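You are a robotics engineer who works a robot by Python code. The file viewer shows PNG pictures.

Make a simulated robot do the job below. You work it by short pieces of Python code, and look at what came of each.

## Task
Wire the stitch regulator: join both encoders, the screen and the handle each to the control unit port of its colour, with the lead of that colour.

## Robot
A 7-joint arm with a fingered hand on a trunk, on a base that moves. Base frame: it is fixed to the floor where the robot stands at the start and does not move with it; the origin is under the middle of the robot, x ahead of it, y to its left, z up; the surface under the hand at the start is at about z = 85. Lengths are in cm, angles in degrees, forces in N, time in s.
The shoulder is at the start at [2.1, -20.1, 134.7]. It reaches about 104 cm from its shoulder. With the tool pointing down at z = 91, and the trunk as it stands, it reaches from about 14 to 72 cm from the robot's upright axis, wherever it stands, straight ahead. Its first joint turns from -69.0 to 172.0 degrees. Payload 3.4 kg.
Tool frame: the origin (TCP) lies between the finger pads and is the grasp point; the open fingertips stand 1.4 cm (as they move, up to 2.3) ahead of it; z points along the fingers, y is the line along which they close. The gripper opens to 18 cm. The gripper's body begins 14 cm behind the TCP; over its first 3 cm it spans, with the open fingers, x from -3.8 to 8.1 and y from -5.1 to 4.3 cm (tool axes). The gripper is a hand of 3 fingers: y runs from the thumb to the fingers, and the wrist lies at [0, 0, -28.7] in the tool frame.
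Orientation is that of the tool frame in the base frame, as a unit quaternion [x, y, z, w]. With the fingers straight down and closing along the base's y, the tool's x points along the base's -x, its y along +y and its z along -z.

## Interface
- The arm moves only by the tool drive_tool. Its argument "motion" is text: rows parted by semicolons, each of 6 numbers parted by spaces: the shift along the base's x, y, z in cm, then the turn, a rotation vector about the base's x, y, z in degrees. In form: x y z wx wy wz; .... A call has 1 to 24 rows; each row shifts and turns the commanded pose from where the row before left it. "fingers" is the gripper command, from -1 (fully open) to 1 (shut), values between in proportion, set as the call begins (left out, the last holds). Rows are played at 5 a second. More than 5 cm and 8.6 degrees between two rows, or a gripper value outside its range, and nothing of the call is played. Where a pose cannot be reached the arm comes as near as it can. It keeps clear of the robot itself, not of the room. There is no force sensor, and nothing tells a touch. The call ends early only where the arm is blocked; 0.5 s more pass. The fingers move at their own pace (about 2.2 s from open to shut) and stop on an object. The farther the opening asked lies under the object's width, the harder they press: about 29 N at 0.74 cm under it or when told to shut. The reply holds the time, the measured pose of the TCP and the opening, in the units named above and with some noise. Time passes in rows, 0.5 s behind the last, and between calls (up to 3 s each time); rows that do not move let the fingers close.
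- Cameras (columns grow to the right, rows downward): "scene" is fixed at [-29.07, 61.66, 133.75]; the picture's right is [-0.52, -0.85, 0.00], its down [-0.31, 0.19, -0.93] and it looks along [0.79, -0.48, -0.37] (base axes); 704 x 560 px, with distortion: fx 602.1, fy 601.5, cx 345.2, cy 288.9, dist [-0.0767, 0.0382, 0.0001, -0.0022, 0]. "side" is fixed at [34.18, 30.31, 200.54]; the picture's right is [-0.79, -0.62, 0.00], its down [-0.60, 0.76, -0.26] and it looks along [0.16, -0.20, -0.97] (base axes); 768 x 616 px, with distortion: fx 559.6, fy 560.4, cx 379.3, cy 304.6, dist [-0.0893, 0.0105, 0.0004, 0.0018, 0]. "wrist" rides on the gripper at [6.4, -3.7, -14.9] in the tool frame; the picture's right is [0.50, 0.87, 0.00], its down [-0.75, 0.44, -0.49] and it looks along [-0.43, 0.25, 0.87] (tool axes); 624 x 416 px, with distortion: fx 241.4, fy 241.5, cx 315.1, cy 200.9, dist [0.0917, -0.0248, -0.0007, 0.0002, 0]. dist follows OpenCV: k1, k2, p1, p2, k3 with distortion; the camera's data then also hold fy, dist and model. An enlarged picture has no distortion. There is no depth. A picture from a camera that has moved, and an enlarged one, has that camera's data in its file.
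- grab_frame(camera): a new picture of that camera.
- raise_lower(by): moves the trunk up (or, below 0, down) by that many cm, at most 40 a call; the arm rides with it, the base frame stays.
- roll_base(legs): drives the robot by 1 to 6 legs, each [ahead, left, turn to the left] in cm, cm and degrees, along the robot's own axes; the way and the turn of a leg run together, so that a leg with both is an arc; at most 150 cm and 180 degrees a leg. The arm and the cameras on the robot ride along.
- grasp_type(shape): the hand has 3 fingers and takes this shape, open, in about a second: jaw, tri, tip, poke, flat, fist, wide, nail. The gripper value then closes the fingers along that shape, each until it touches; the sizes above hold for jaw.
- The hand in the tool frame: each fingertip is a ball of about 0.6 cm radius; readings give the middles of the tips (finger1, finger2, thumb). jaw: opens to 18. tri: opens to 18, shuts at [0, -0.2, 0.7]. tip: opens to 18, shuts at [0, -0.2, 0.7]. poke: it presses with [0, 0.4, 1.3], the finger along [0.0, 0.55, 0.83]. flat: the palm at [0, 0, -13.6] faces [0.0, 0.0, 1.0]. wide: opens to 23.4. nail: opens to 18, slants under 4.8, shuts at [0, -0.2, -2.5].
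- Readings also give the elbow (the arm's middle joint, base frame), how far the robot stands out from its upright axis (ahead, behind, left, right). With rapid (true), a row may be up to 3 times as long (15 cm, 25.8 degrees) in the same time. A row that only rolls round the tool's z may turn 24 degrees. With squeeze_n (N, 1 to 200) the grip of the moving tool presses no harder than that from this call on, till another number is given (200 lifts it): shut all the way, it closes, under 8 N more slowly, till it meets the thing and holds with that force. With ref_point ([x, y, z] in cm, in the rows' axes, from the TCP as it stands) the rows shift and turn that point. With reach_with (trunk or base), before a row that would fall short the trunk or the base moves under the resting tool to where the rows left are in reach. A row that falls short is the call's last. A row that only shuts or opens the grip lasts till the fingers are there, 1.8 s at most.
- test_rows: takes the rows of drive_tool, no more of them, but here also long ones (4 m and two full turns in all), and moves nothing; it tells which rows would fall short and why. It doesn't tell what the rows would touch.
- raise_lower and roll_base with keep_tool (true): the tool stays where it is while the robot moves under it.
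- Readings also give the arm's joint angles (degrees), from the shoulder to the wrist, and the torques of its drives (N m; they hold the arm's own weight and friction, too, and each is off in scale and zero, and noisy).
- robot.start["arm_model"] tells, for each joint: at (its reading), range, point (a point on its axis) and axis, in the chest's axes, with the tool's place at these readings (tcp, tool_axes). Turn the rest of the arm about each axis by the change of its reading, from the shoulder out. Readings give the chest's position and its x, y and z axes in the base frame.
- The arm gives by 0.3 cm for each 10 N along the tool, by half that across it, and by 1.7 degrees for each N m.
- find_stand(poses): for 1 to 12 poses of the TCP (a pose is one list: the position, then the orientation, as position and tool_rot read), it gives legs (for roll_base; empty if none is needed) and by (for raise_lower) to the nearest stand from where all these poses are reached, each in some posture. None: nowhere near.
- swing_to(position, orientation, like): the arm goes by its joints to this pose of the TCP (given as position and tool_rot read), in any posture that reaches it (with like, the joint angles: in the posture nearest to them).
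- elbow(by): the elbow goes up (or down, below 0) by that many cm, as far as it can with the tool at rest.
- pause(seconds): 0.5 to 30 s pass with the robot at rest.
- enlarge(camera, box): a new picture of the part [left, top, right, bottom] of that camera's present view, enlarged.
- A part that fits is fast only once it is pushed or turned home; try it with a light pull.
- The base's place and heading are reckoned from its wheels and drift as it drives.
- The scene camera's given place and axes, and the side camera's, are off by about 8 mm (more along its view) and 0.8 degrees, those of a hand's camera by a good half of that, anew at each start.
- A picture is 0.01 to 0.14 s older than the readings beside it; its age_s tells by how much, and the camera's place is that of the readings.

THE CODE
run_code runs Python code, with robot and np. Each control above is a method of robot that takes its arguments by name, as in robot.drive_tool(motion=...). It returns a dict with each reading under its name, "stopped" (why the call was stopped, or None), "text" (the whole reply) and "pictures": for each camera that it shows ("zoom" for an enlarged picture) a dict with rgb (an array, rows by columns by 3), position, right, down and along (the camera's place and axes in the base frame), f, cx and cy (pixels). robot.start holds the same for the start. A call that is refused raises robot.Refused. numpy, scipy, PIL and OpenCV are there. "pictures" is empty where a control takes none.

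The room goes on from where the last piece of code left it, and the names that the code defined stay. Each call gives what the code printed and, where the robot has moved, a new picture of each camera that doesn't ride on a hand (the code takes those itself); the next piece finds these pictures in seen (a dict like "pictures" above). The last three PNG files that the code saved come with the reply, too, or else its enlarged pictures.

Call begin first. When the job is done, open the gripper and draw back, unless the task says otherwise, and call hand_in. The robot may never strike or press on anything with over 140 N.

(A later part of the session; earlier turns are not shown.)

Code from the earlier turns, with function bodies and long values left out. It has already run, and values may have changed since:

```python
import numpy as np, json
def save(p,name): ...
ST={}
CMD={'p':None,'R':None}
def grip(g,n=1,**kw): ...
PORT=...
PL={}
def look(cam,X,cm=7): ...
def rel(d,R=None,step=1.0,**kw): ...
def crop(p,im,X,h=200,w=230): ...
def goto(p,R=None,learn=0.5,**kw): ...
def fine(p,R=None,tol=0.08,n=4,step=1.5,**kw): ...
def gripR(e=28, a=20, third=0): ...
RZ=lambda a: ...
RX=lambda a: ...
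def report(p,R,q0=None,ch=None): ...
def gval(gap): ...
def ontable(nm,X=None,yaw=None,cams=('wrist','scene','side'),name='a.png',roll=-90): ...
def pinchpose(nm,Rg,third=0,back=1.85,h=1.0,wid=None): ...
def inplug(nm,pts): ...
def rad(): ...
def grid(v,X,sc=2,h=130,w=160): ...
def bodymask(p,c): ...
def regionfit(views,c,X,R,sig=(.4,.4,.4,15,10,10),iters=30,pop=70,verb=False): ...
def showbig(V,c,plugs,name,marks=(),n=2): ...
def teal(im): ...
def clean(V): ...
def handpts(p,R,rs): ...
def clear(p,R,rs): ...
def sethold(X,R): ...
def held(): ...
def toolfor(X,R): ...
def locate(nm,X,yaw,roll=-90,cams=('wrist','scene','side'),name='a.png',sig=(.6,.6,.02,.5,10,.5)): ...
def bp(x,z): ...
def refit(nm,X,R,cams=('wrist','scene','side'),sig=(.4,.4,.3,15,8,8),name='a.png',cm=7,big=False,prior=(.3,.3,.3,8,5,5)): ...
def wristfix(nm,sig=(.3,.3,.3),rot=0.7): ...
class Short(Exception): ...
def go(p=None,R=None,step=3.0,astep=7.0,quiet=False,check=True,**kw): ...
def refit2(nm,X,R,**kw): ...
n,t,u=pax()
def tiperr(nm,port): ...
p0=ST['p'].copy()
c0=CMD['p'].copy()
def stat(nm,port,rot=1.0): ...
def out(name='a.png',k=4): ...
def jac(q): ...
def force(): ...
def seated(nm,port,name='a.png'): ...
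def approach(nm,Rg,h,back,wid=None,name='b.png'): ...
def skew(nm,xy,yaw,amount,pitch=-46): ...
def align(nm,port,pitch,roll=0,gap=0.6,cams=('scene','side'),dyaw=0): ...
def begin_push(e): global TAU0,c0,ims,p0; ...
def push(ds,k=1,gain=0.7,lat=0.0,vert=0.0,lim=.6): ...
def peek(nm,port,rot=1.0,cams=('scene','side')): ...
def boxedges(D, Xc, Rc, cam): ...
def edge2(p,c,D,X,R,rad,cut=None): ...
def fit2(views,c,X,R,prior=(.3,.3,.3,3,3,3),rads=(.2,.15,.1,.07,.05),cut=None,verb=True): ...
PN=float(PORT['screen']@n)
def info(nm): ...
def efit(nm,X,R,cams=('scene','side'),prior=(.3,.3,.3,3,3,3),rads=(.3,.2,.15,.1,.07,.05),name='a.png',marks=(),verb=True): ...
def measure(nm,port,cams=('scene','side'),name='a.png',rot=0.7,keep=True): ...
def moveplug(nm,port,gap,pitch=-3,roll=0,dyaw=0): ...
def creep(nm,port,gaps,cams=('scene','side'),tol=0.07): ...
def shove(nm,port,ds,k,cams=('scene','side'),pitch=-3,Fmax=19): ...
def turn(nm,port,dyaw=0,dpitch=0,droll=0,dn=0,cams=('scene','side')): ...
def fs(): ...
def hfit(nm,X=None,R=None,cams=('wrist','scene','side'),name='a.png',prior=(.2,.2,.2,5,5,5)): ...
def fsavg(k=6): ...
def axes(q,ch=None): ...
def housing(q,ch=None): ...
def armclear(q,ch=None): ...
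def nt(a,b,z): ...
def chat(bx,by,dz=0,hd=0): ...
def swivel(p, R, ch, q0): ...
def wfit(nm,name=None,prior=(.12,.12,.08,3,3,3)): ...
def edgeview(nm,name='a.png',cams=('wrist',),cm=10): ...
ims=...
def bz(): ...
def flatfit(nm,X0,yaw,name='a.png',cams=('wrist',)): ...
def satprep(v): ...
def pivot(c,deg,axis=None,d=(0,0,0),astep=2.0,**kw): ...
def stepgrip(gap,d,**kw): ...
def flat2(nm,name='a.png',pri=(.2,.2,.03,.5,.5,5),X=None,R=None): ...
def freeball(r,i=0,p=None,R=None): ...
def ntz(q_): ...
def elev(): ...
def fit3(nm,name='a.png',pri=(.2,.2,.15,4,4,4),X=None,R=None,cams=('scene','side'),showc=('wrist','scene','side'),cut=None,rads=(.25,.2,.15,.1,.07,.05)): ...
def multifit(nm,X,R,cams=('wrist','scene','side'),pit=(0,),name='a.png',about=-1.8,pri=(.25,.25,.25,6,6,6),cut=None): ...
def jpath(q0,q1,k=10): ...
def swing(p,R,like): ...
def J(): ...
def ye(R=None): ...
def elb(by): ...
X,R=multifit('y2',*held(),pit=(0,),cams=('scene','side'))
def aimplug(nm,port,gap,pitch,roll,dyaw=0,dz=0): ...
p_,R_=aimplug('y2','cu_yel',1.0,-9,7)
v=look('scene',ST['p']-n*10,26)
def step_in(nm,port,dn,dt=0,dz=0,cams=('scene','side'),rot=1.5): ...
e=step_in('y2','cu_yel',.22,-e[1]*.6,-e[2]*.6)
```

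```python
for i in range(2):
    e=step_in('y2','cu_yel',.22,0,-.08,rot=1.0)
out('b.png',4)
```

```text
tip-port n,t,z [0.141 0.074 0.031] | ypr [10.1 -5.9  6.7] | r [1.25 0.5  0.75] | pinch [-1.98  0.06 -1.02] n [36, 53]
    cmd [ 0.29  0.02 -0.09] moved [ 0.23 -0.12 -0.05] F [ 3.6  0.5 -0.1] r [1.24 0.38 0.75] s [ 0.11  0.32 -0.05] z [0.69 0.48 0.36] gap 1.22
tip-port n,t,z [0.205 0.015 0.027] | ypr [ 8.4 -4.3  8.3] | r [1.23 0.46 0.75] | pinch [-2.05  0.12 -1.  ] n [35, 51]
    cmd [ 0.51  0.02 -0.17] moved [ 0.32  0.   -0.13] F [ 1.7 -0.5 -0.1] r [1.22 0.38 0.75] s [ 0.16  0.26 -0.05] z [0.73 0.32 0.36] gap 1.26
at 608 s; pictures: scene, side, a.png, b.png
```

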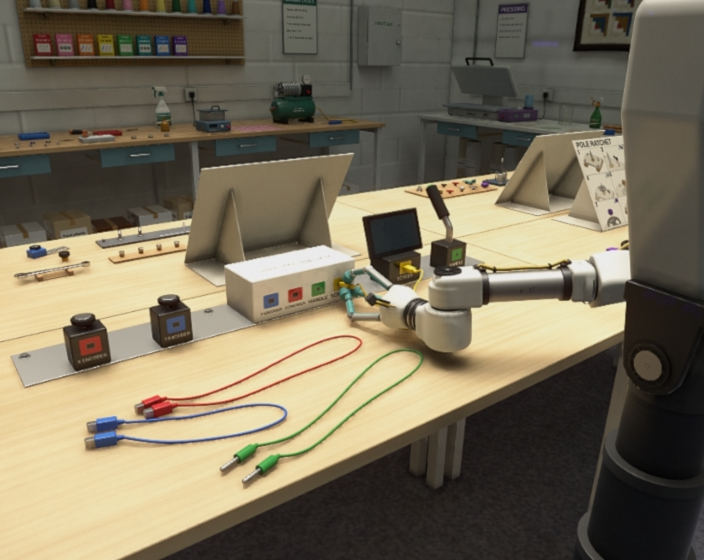

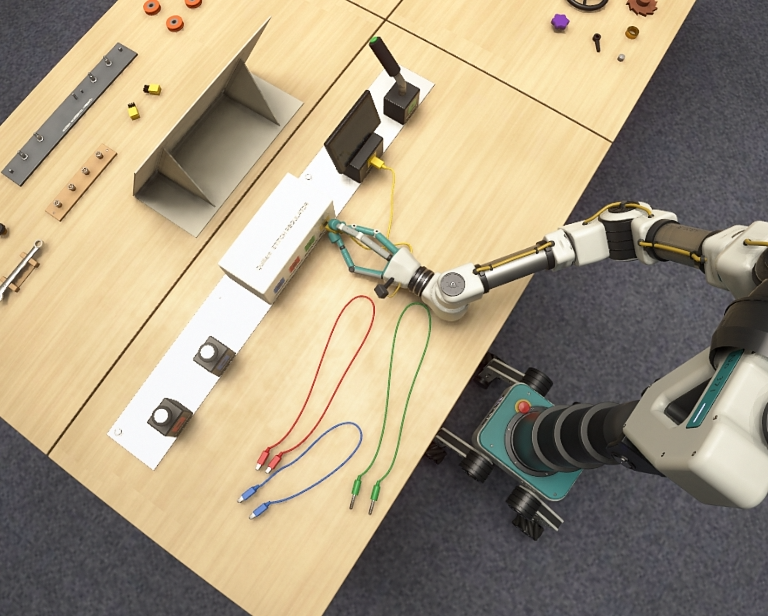

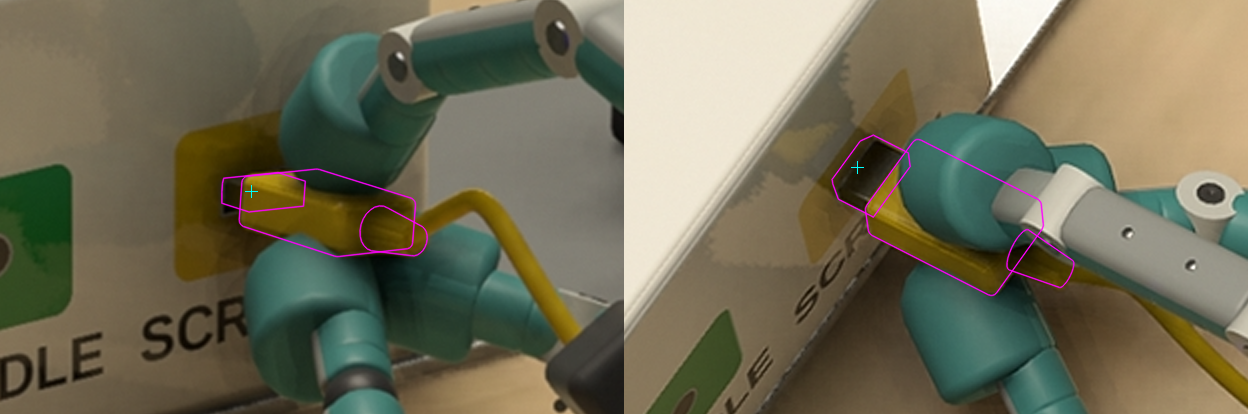

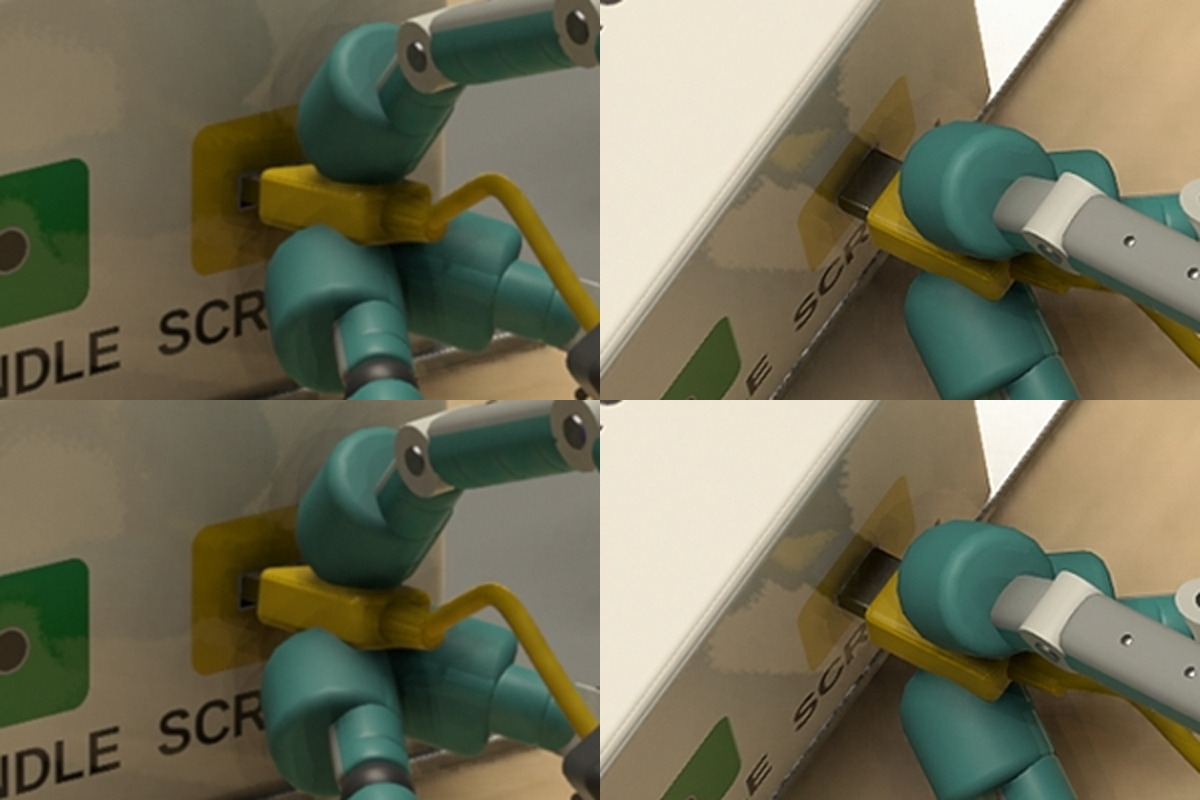

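```python
e=turn('y2','cu_yel',droll=-5); print(fs())
e=step_in('y2','cu_yel',.2,.1,0,rot=1.0)
out('b.png',4)
```

```text
tip-port n,t,z [ 0.214 -0.003  0.014] | ypr [ 7.4 -4.6  6.5] | r [1.17 0.58 0.75] | pinch [-2.    0.05 -1.05] n [45, 49]
    F [ 6.1  1.4 -1.7]  knuckles [9.98 2.01 0.23] cam 5.4 wrist -1.8
r [1.14 0.45 0.75] s [ 0.25  0.36 -0.05] z [0.69 0.38 0.36] gap 1.24
tip-port n,t,z [ 0.202 -0.022 -0.024] | ypr [ 5.6 -4.8  8. ] | r [1.25 0.58 0.75] | pinch [-1.93 -0.   -1.08] n [40, 44]
    cmd [ 0.71  0.1  -0.16] moved [ 0.4   0.06 -0.19] F [11.3  2.7 -2.9] r [1.2  0.45 0.75] s [ 0.36  0.36 -0.05] z [0.72 0.38 0.36] gap 1.25
at 610 s; pictures: scene, side, a.png, b.png
```

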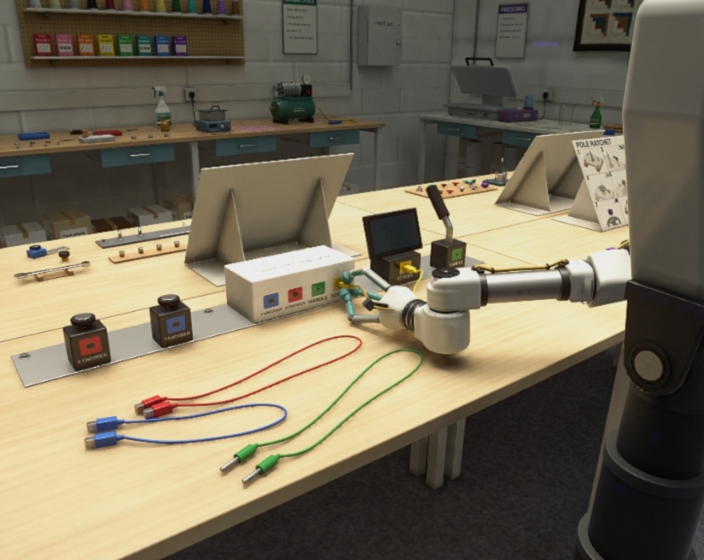

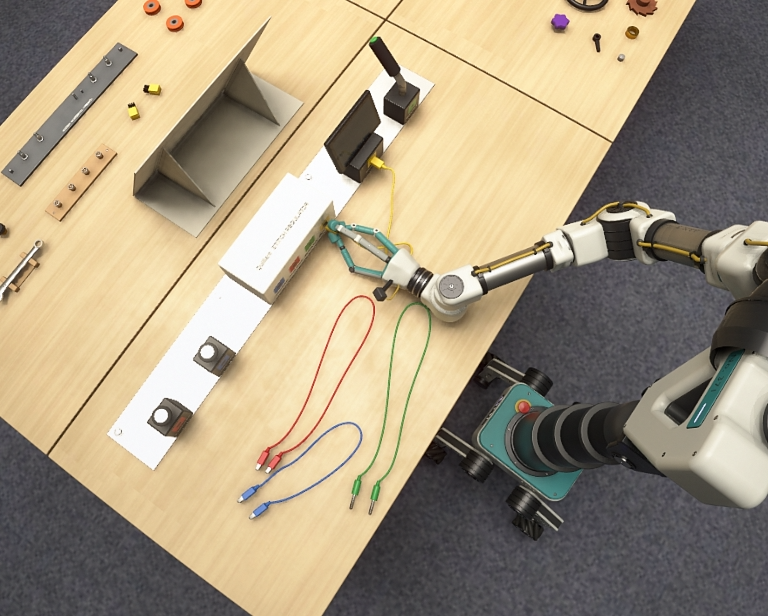

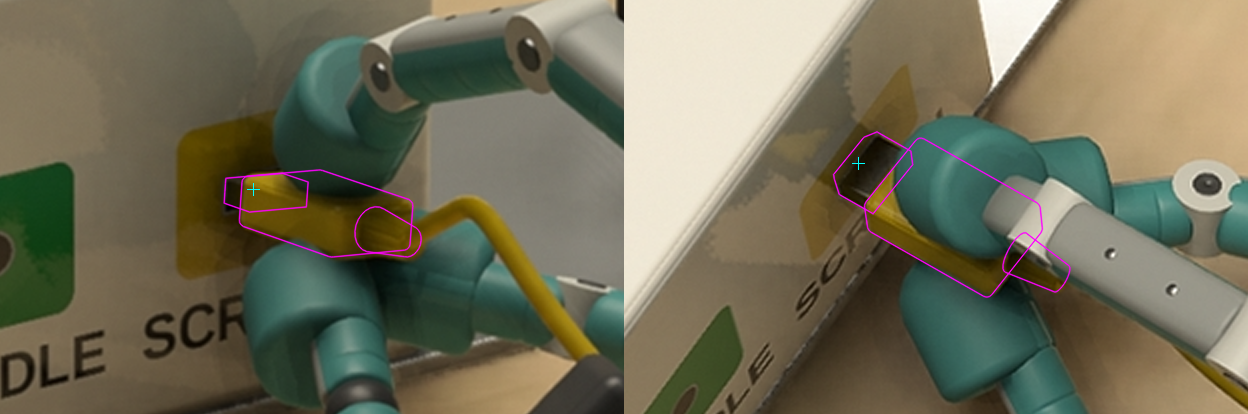

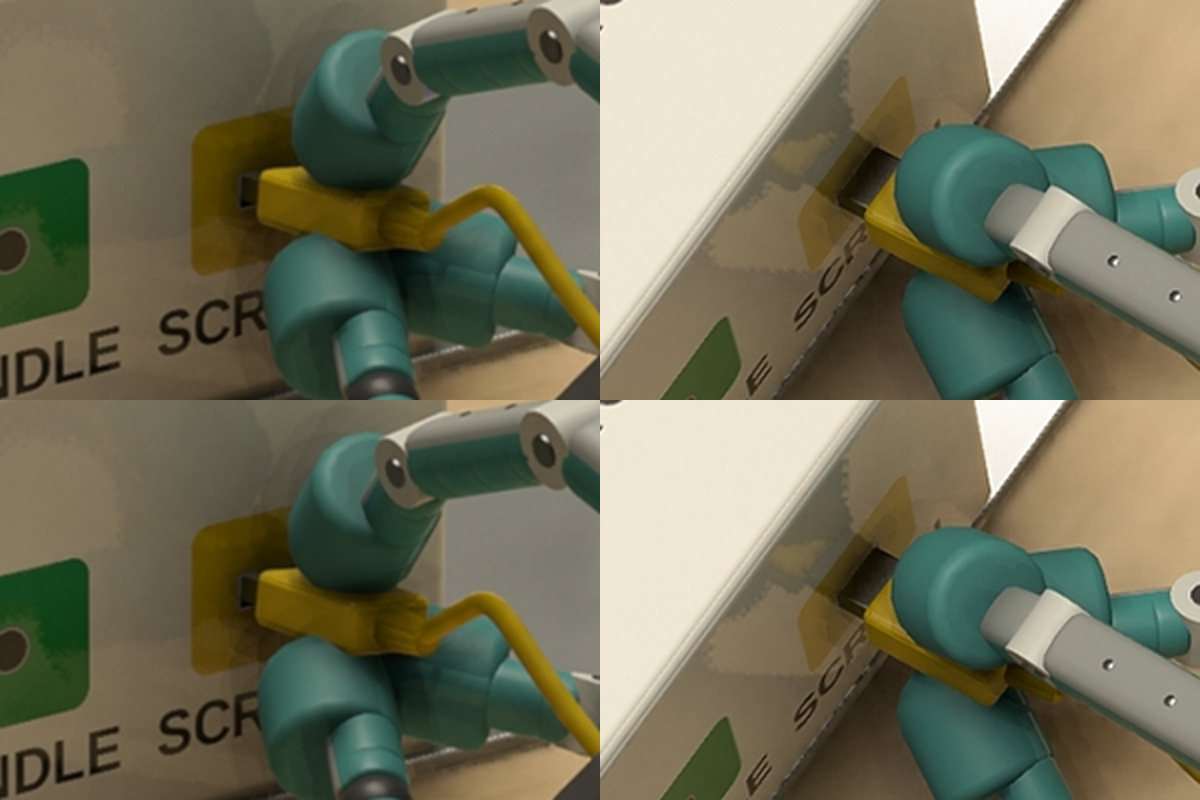

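```python
e=step_in('y2','cu_yel',-.6,-.05,.08,rot=2.0)
e=step_in('y2','cu_yel',-.35,0,0,rot=2.0)
X,R=multifit('y2',*PL['y2'],pit=(0,),cams=('wrist','scene','side'),name='a.png',cut=PN)
out('b.png',4)
```

```text
tip-port n,t,z [ 0.142 -0.045  0.014] | ypr [ 2.7 -5.5  6.9] | r [1.18 0.59 0.81] | pinch [-1.84 -0.01 -1.02] n [43, 43]
    cmd [ 0.11  0.05 -0.08] moved [ 0.23  0.07 -0.02] F [-3.2 -1.4  0.9] r [1.16 0.38 0.81] s [0.24 0.45 0.  ] z [0.64 0.6  0.56] gap 1.11
tip-port n,t,z [-0.166 -0.05  -0.093] | ypr [ 4.1 -6.4  6.4] | r [1.18 0.59 0.72] | pinch [-1.91 -0.08 -1.04] n [37, 60]
    cmd [-0.24  0.05 -0.08] moved [-0.16 -0.05 -0.13] F [-2.3  0.   0.2] r [1.16 0.38 0.72] s [ 0.24  0.45 -0.01] z [0.64 0.6  0.55] gap 1.09
0 [-1.12 -6.54 -4.7 ] [ 2.  -6.3  6.1] 104
tips in plug [[-1.87, -0.19, 0.63], [-1.84, -0.54, -1.08], [-1.91, 0.21, -1.08]] tool z in plug [0.999 0.034 0.036]
at 613 s; pictures: scene, side, a.png, b.png
```

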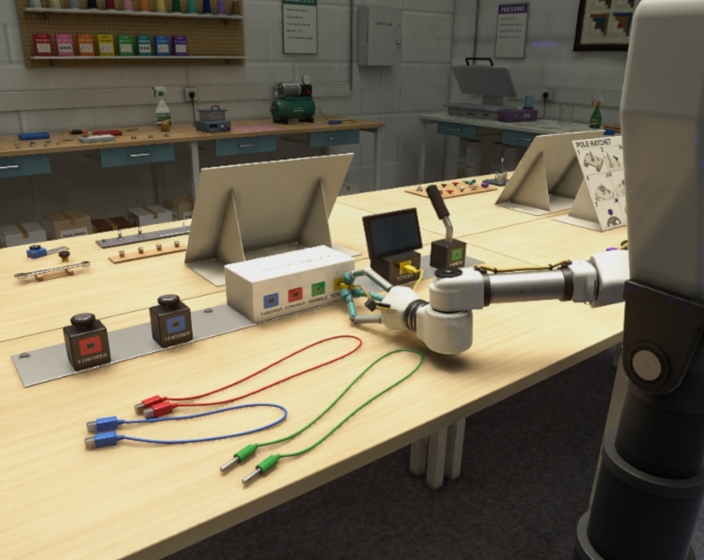

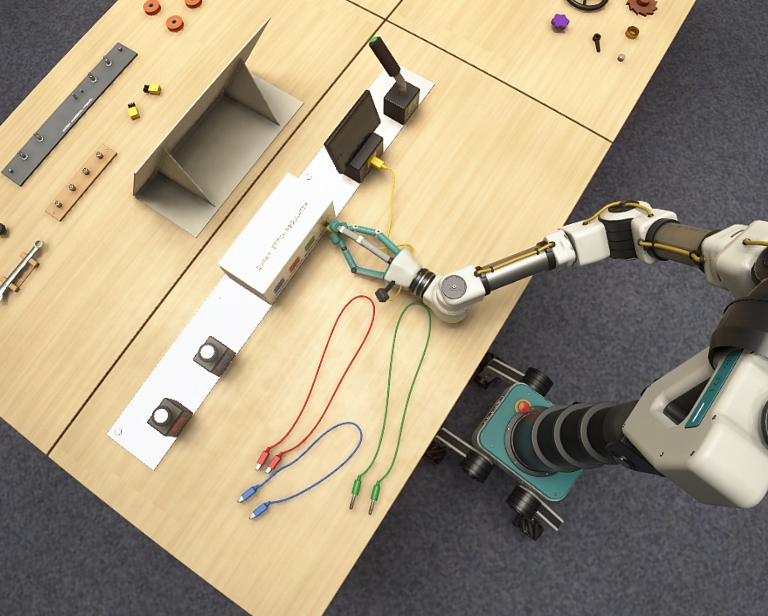

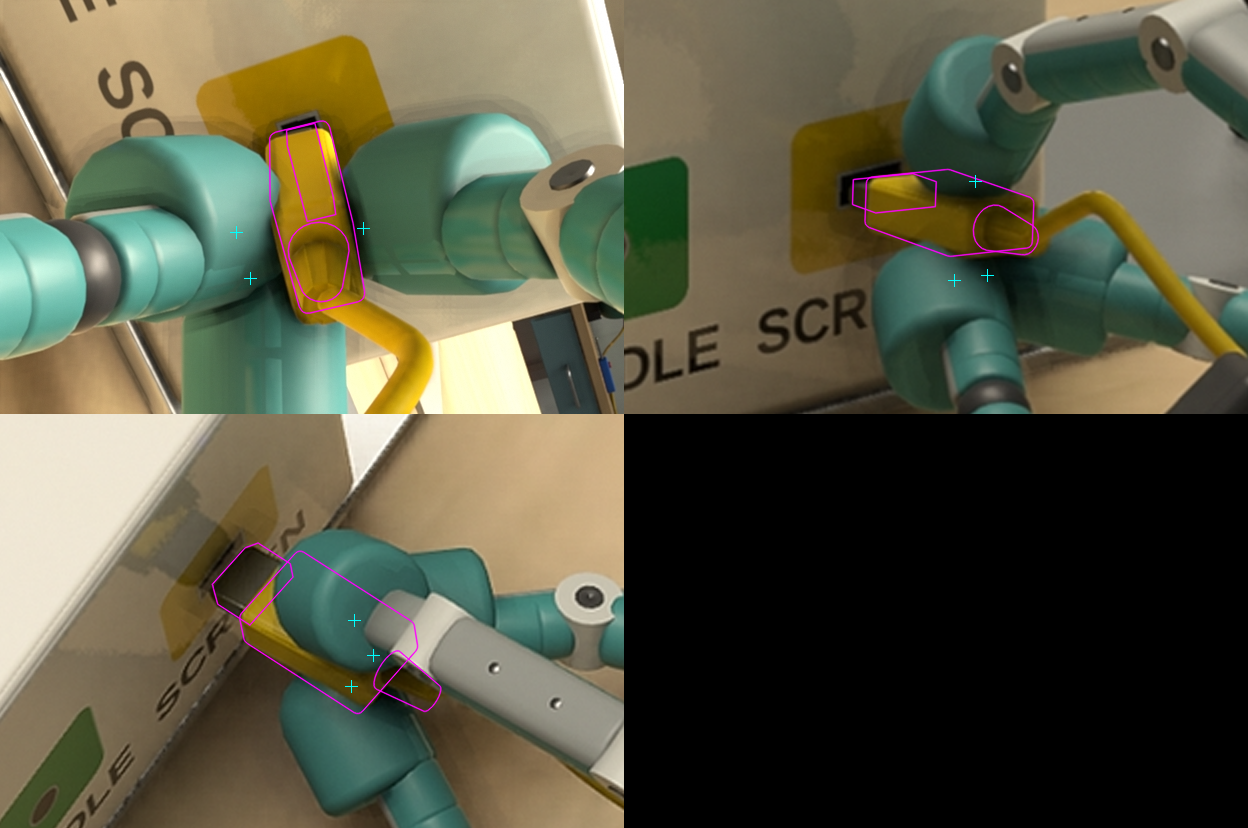

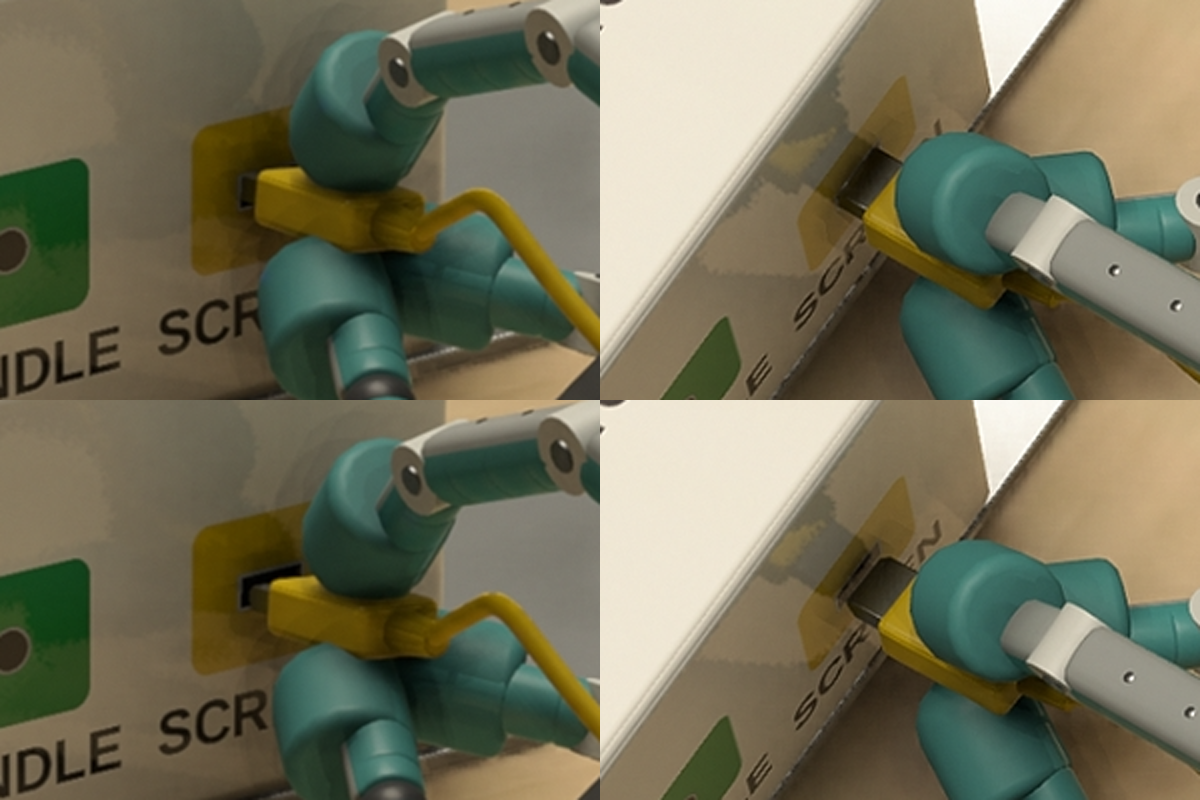

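```python
e=step_in('y2','cu_yel',.2,.05,.07,rot=1.5)
for sq in (8,4):
    grip(1.0,5,squeeze_n=sq); e=peek('y2','cu_yel',rot=3); print(fs())
out('b.png',4)
```

```text
tip-port n,t,z [-0.051 -0.014  0.001] | ypr [ 1.8 -6.7  6.5] | r [1.18 0.59 0.72] | pinch [-1.84 -0.03 -1.12] n [38, 49]
    cmd [-0.04  0.1  -0.01] moved [ 0.02  0.17 -0.1 ] F [ 0.7  1.  -0.3] r [1.16 0.38 0.72] s [ 0.24  0.45 -0.01] z [0.64 0.6  0.55] gap 1.09
gap 0.84 tips [[1.0, 0.78, 0.77], [-0.67, -0.07, 0.5], [-0.01, -0.83, 0.64]] pos [69.3, -0.39, 89.56]
tip-port n,t,z [ 0.007 -0.009  0.021] | ypr [ 1.1 -7.3  4.2] | r [1.27 0.67 0.83] | pinch [-1.96 -0.07 -1.  ] n [41, 45]
r [1.26 0.55 0.83] s [ 0.18  0.4  -0.01] z [0.77 0.5  0.64] gap 0.84
gap 0.81 tips [[1.0, 0.78, 0.77], [-0.66, -0.11, 0.59], [0.03, -0.92, 0.57]] pos [69.3, -0.4, 89.55]
tip-port n,t,z [0.037 0.047 0.019] | ypr [ 4.  -6.4  2.3] | r [1.27 0.67 0.92] | pinch [-1.99  0.12 -1.  ] n [48, 47]
r [1.26 0.52 0.92] s [0.18 0.43 0.03] z [0.77 0.59 0.57] gap 0.81
at 616 s; pictures: scene, side, a.png, b.png
```

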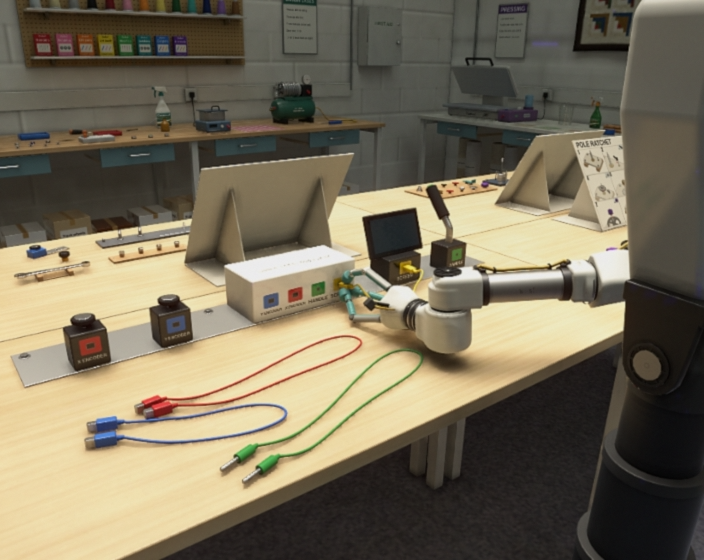

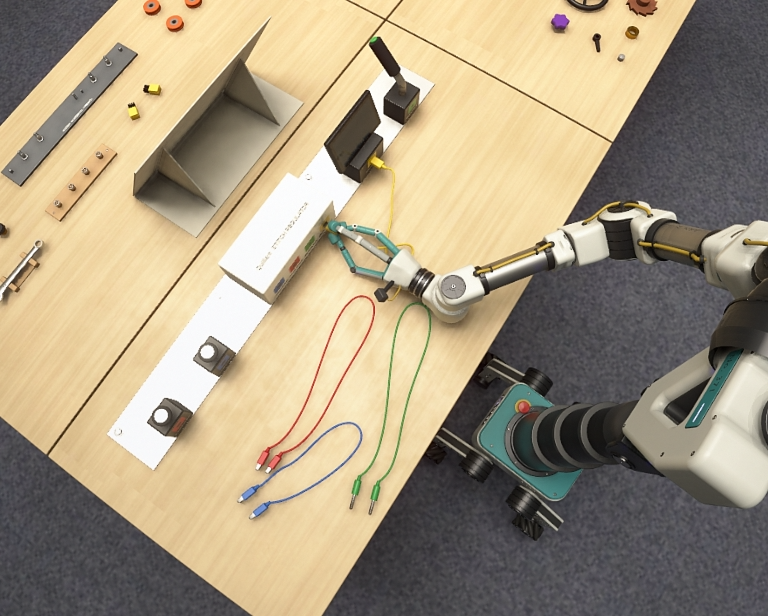

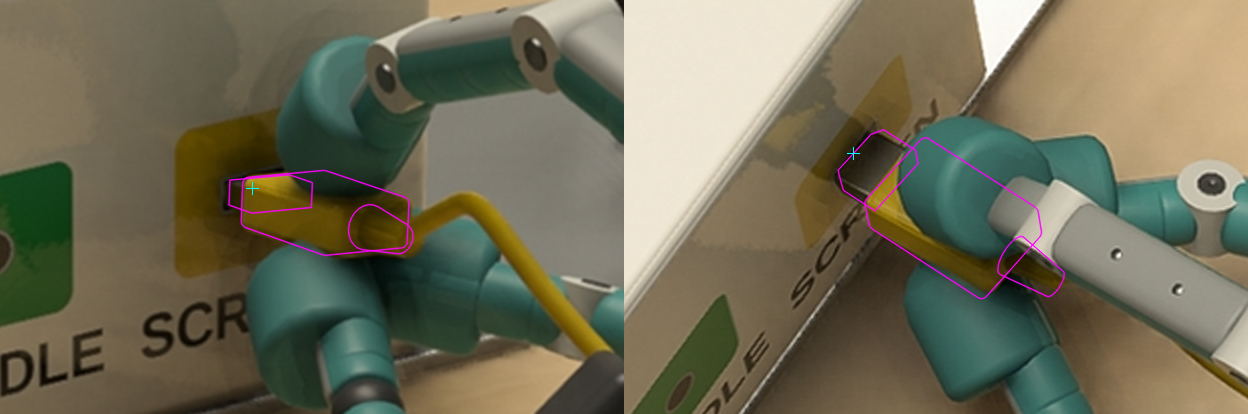

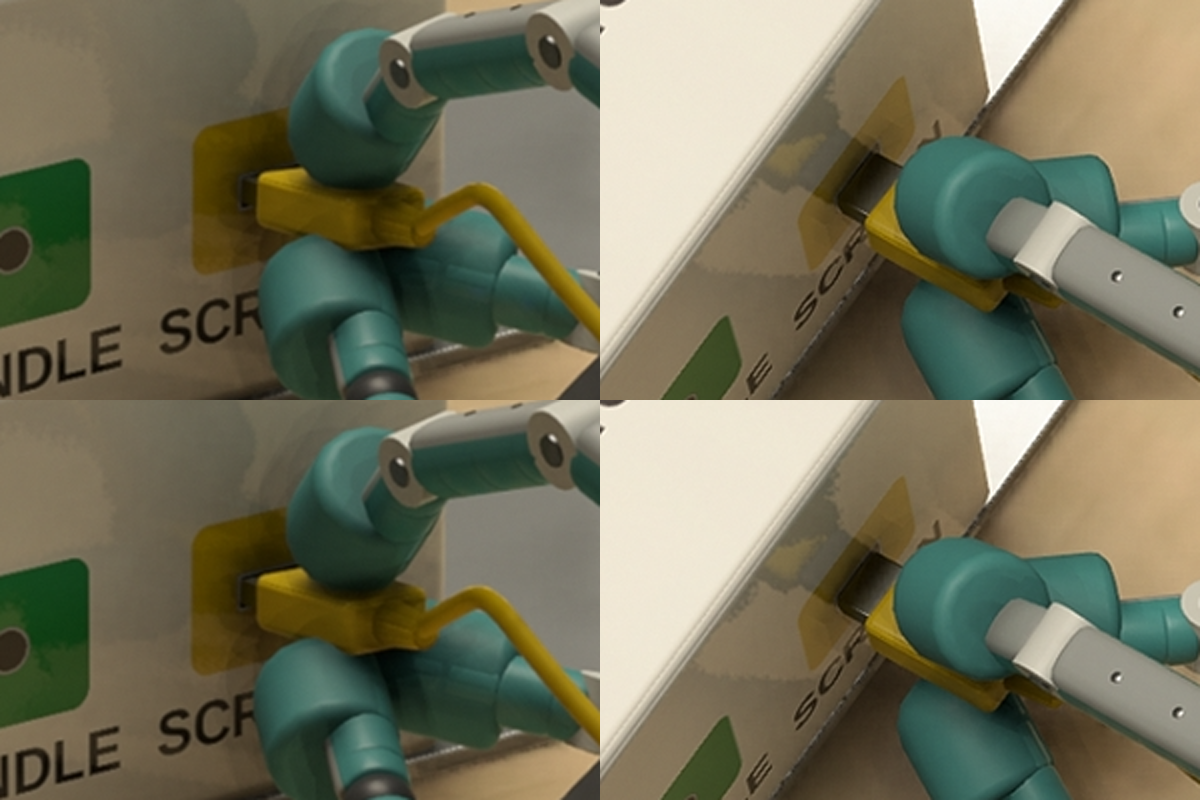

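```python
for i in range(3):
    e=step_in('y2','cu_yel',.15,-0.03,-.03,rot=1.5)
out('b.png',4)
```

```text
tip-port n,t,z [ 0.058  0.062 -0.001] | ypr [ 5.8 -6.7  2.3] | r [1.27 0.67 0.92] | pinch [-1.83  0.2  -0.99] n [48, 51]
    cmd [ 0.11  0.07 -0.04] moved [0.14 0.17 0.09] F [ 0.4 -1.  -0. ] r [1.26 0.52 0.92] s [0.18 0.43 0.03] z [0.77 0.59 0.57] gap 0.81
tip-port n,t,z [0.113 0.054 0.015] | ypr [ 8.7 -4.3  3. ] | r [1.27 0.67 0.8 ] | pinch [-1.84  0.08 -1.05] n [50, 53]
    cmd [ 0.26  0.04 -0.07] moved [ 0.19 -0.05 -0.12] F [ 4.2  1.1 -0.8] r [1.26 0.52 0.8 ] s [0.18 0.43 0.04] z [0.77 0.59 0.6 ] gap 0.79
tip-port n,t,z [ 0.122  0.036 -0.021] | ypr [ 9.  -4.9  3.2] | r [1.27 0.67 0.8 ] | pinch [-1.83  0.1  -1.05] n [48, 50]
    cmd [ 0.41  0.01 -0.1 ] moved [ 0.2  -0.06 -0.12] F [ 3.5 -0.   0.4] r [1.26 0.52 0.8 ] s [0.18 0.43 0.04] z [0.77 0.59 0.6 ] gap 0.75
at 618 s; pictures: scene, side, a.png, b.png
```

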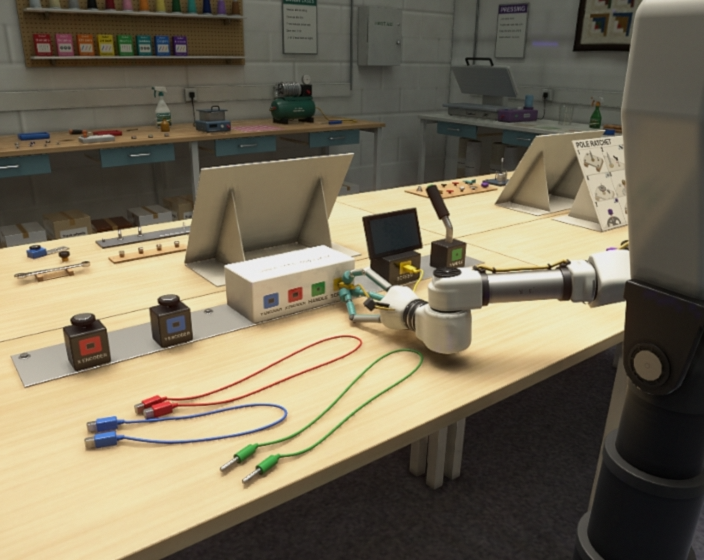

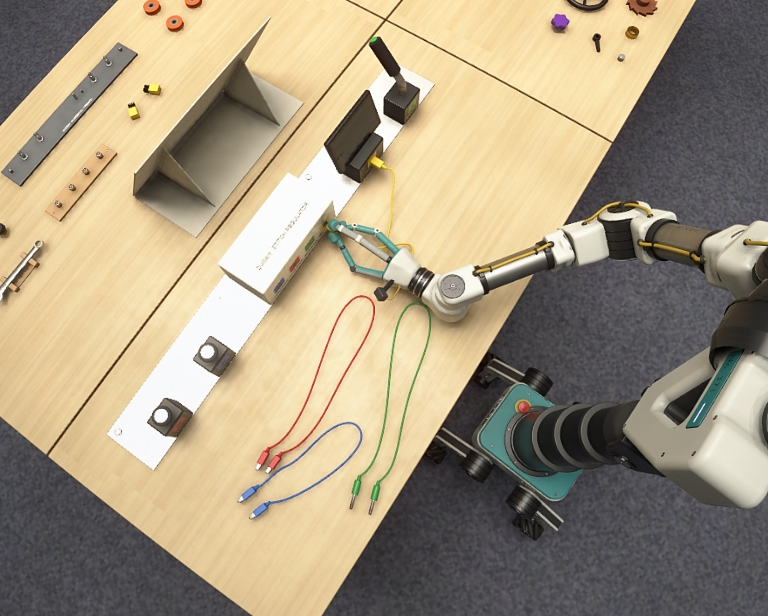

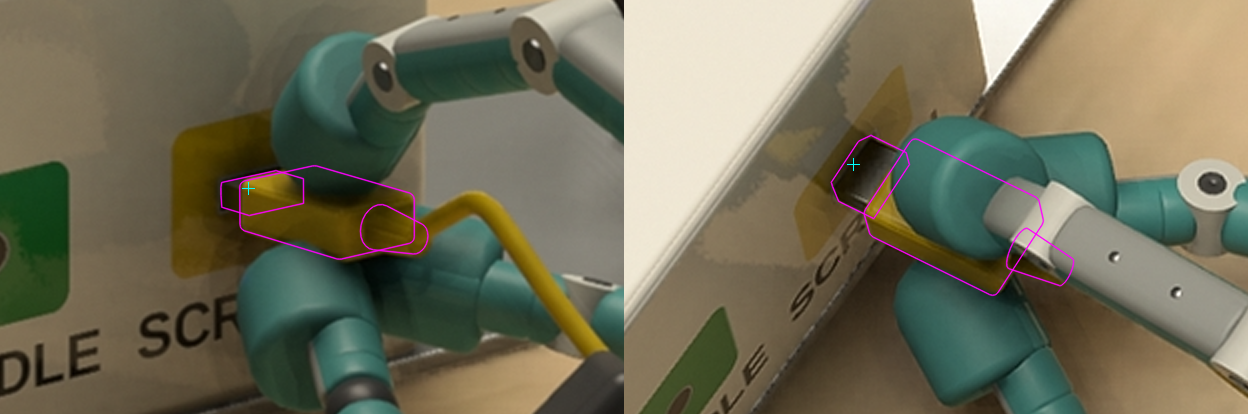

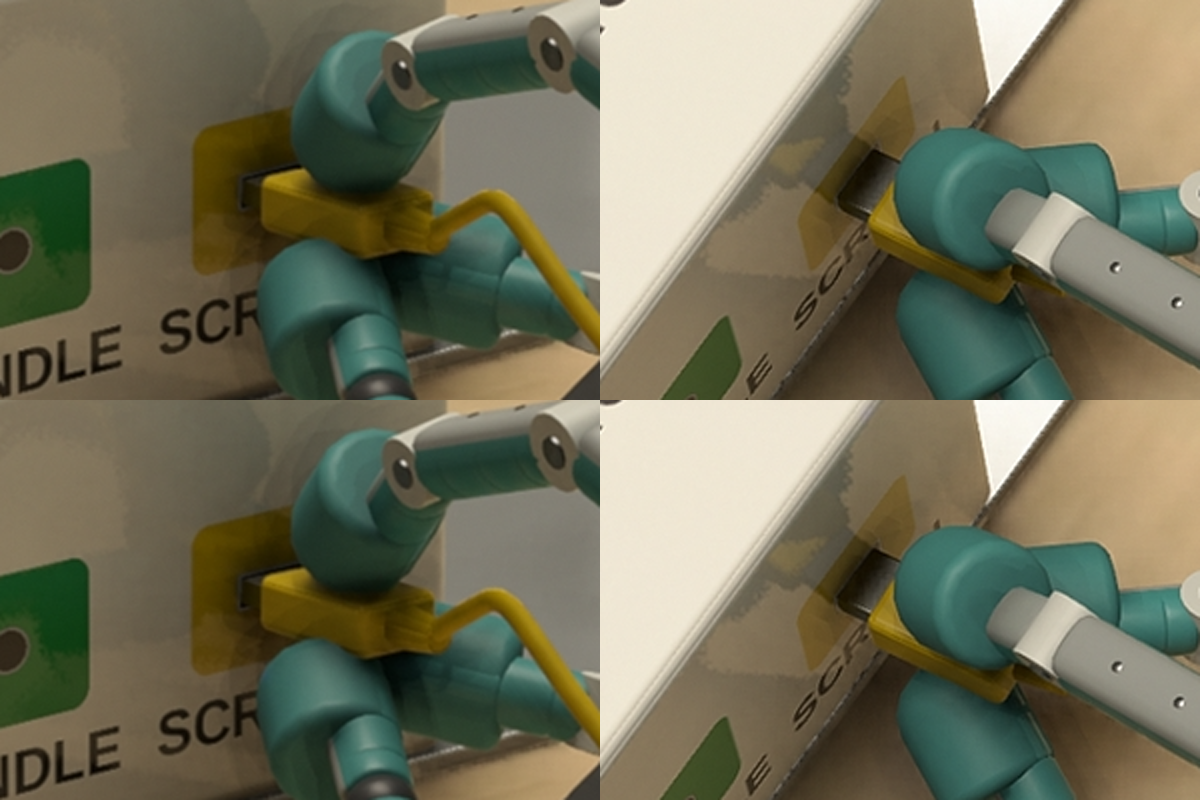

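```python
e=step_in('y2','cu_yel',-.15,0.08,.2,rot=1.5)
e=step_in('y2','cu_yel',.25,0.0,.05,rot=1.5)
out('b.png',4)
```

```text
tip-port n,t,z [0.163 0.079 0.033] | ypr [10.  -8.5  2.9] | r [1.27 0.67 0.8 ] | pinch [-1.84  0.15 -1.  ] n [38, 41]
    cmd [0.26 0.09 0.1 ] moved [ 0.19 -0.03  0.17] F [1.7 0.5 0.5] r [1.26 0.52 0.8 ] s [0.18 0.43 0.04] z [0.77 0.59 0.6 ] gap 0.71
tip-port n,t,z [0.24  0.071 0.035] | ypr [ 8.8 -8.6  3.5] | r [1.27 0.67 0.8 ] | pinch [-1.74  0.24 -0.99] n [39, 41]
    cmd [0.51 0.09 0.15] moved [0.36 0.13 0.17] F [ 6.   1.7 -1.3] r [1.26 0.52 0.8 ] s [0.18 0.43 0.04] z [0.77 0.59 0.6 ] gap 0.71
at 620 s; pictures: scene, side, a.png, b.png
```

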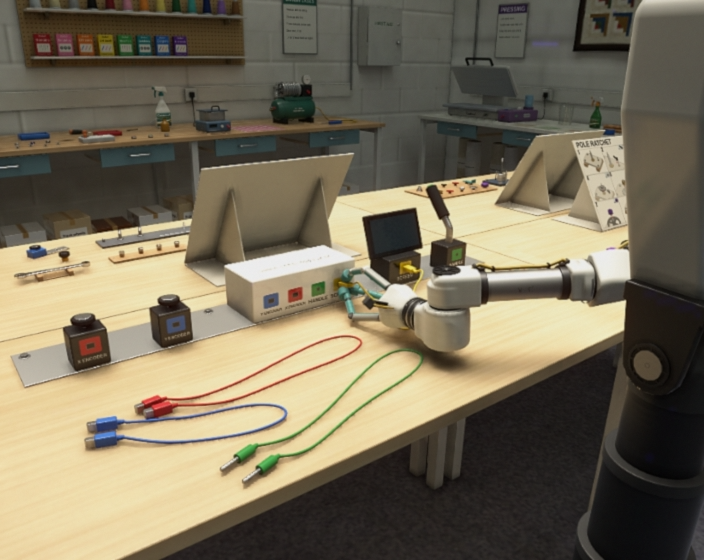

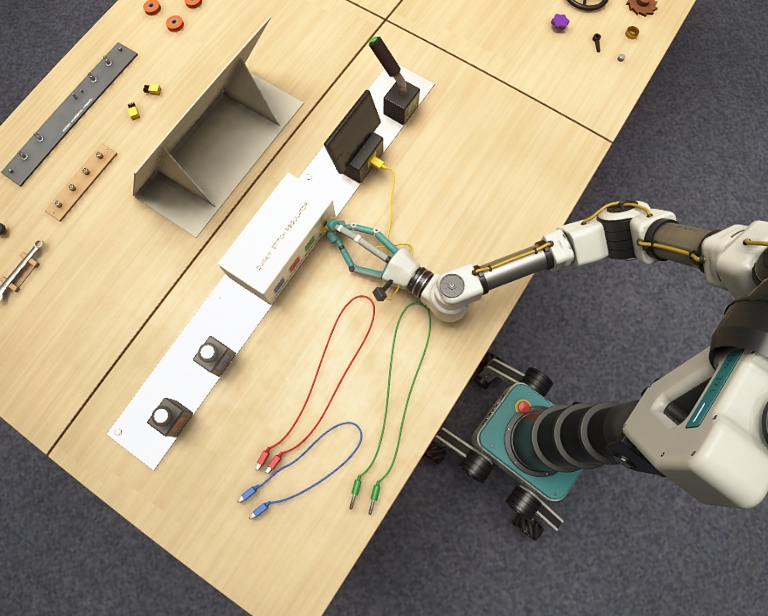

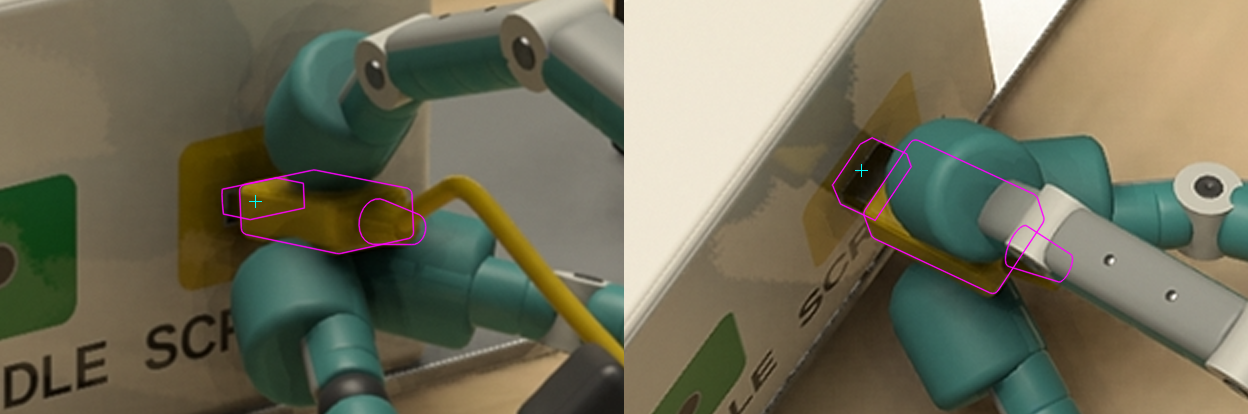

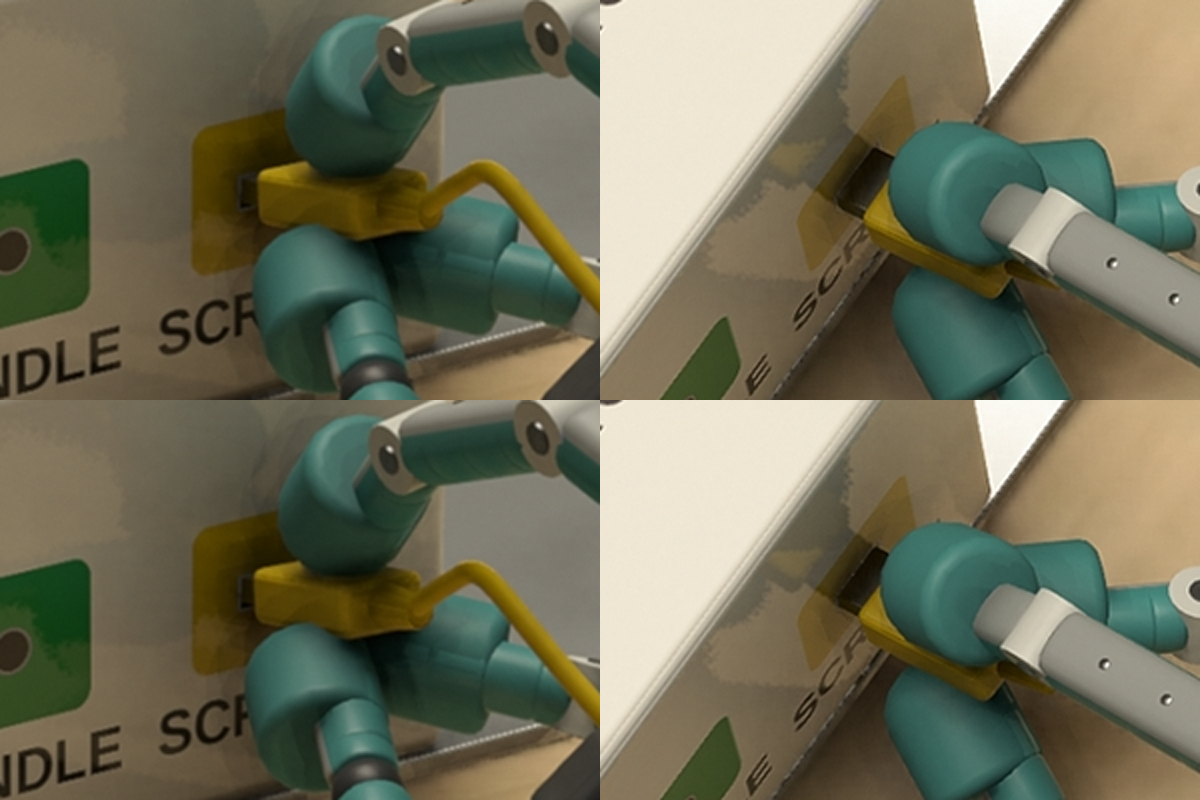

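```python
e=step_in('y2','cu_yel',0,0.05,-.25,rot=1.5)
grip(1.0,4,squeeze_n=11); e=peek('y2','cu_yel',rot=1.5); print(fs())
e=step_in('y2','cu_yel',.2,0.03,-.03,rot=1.5)
out('b.png',6)
```

```text
tip-port n,t,z [ 0.28   0.053 -0.01 ] | ypr [ 9.6 -5.9  3.6] | r [1.27 0.67 0.8 ] | pinch [-1.82  0.25 -0.96] n [42, 32]
    cmd [ 0.51  0.14 -0.1 ] moved [0.35 0.08 0.04] F [ 5.7  1.1 -2.3] r [1.26 0.52 0.8 ] s [0.18 0.43 0.04] z [0.77 0.59 0.6 ] gap 0.71
gap 0.8 tips [[0.91, 0.8, 0.81], [-0.61, -0.02, 0.6], [0.09, -0.74, 0.52]] pos [69.74, -0.45, 89.48]
tip-port n,t,z [0.28  0.036 0.008] | ypr [ 9.9 -5.5  4.6] | r [1.21 0.61 0.75] | pinch [-1.81  0.24 -0.88] n [39, 31]
r [1.19 0.52 0.74] s [0.24 0.32 0.09] z [0.81 0.6  0.52] gap 0.80
tip-port n,t,z [0.282 0.043 0.006] | ypr [10.1 -5.1  5.1] | r [1.29 0.61 0.75] | pinch [-1.74  0.3  -0.92] n [41, 30]
    cmd [ 0.71  0.17 -0.13] moved [ 0.47  0.15 -0.03] F [ 7.1  1.4 -0.9] r [1.23 0.52 0.74] s [0.37 0.32 0.09] z [0.72 0.6  0.52] gap 0.81
at 622 s; pictures: scene, side, a.png, b.png
```

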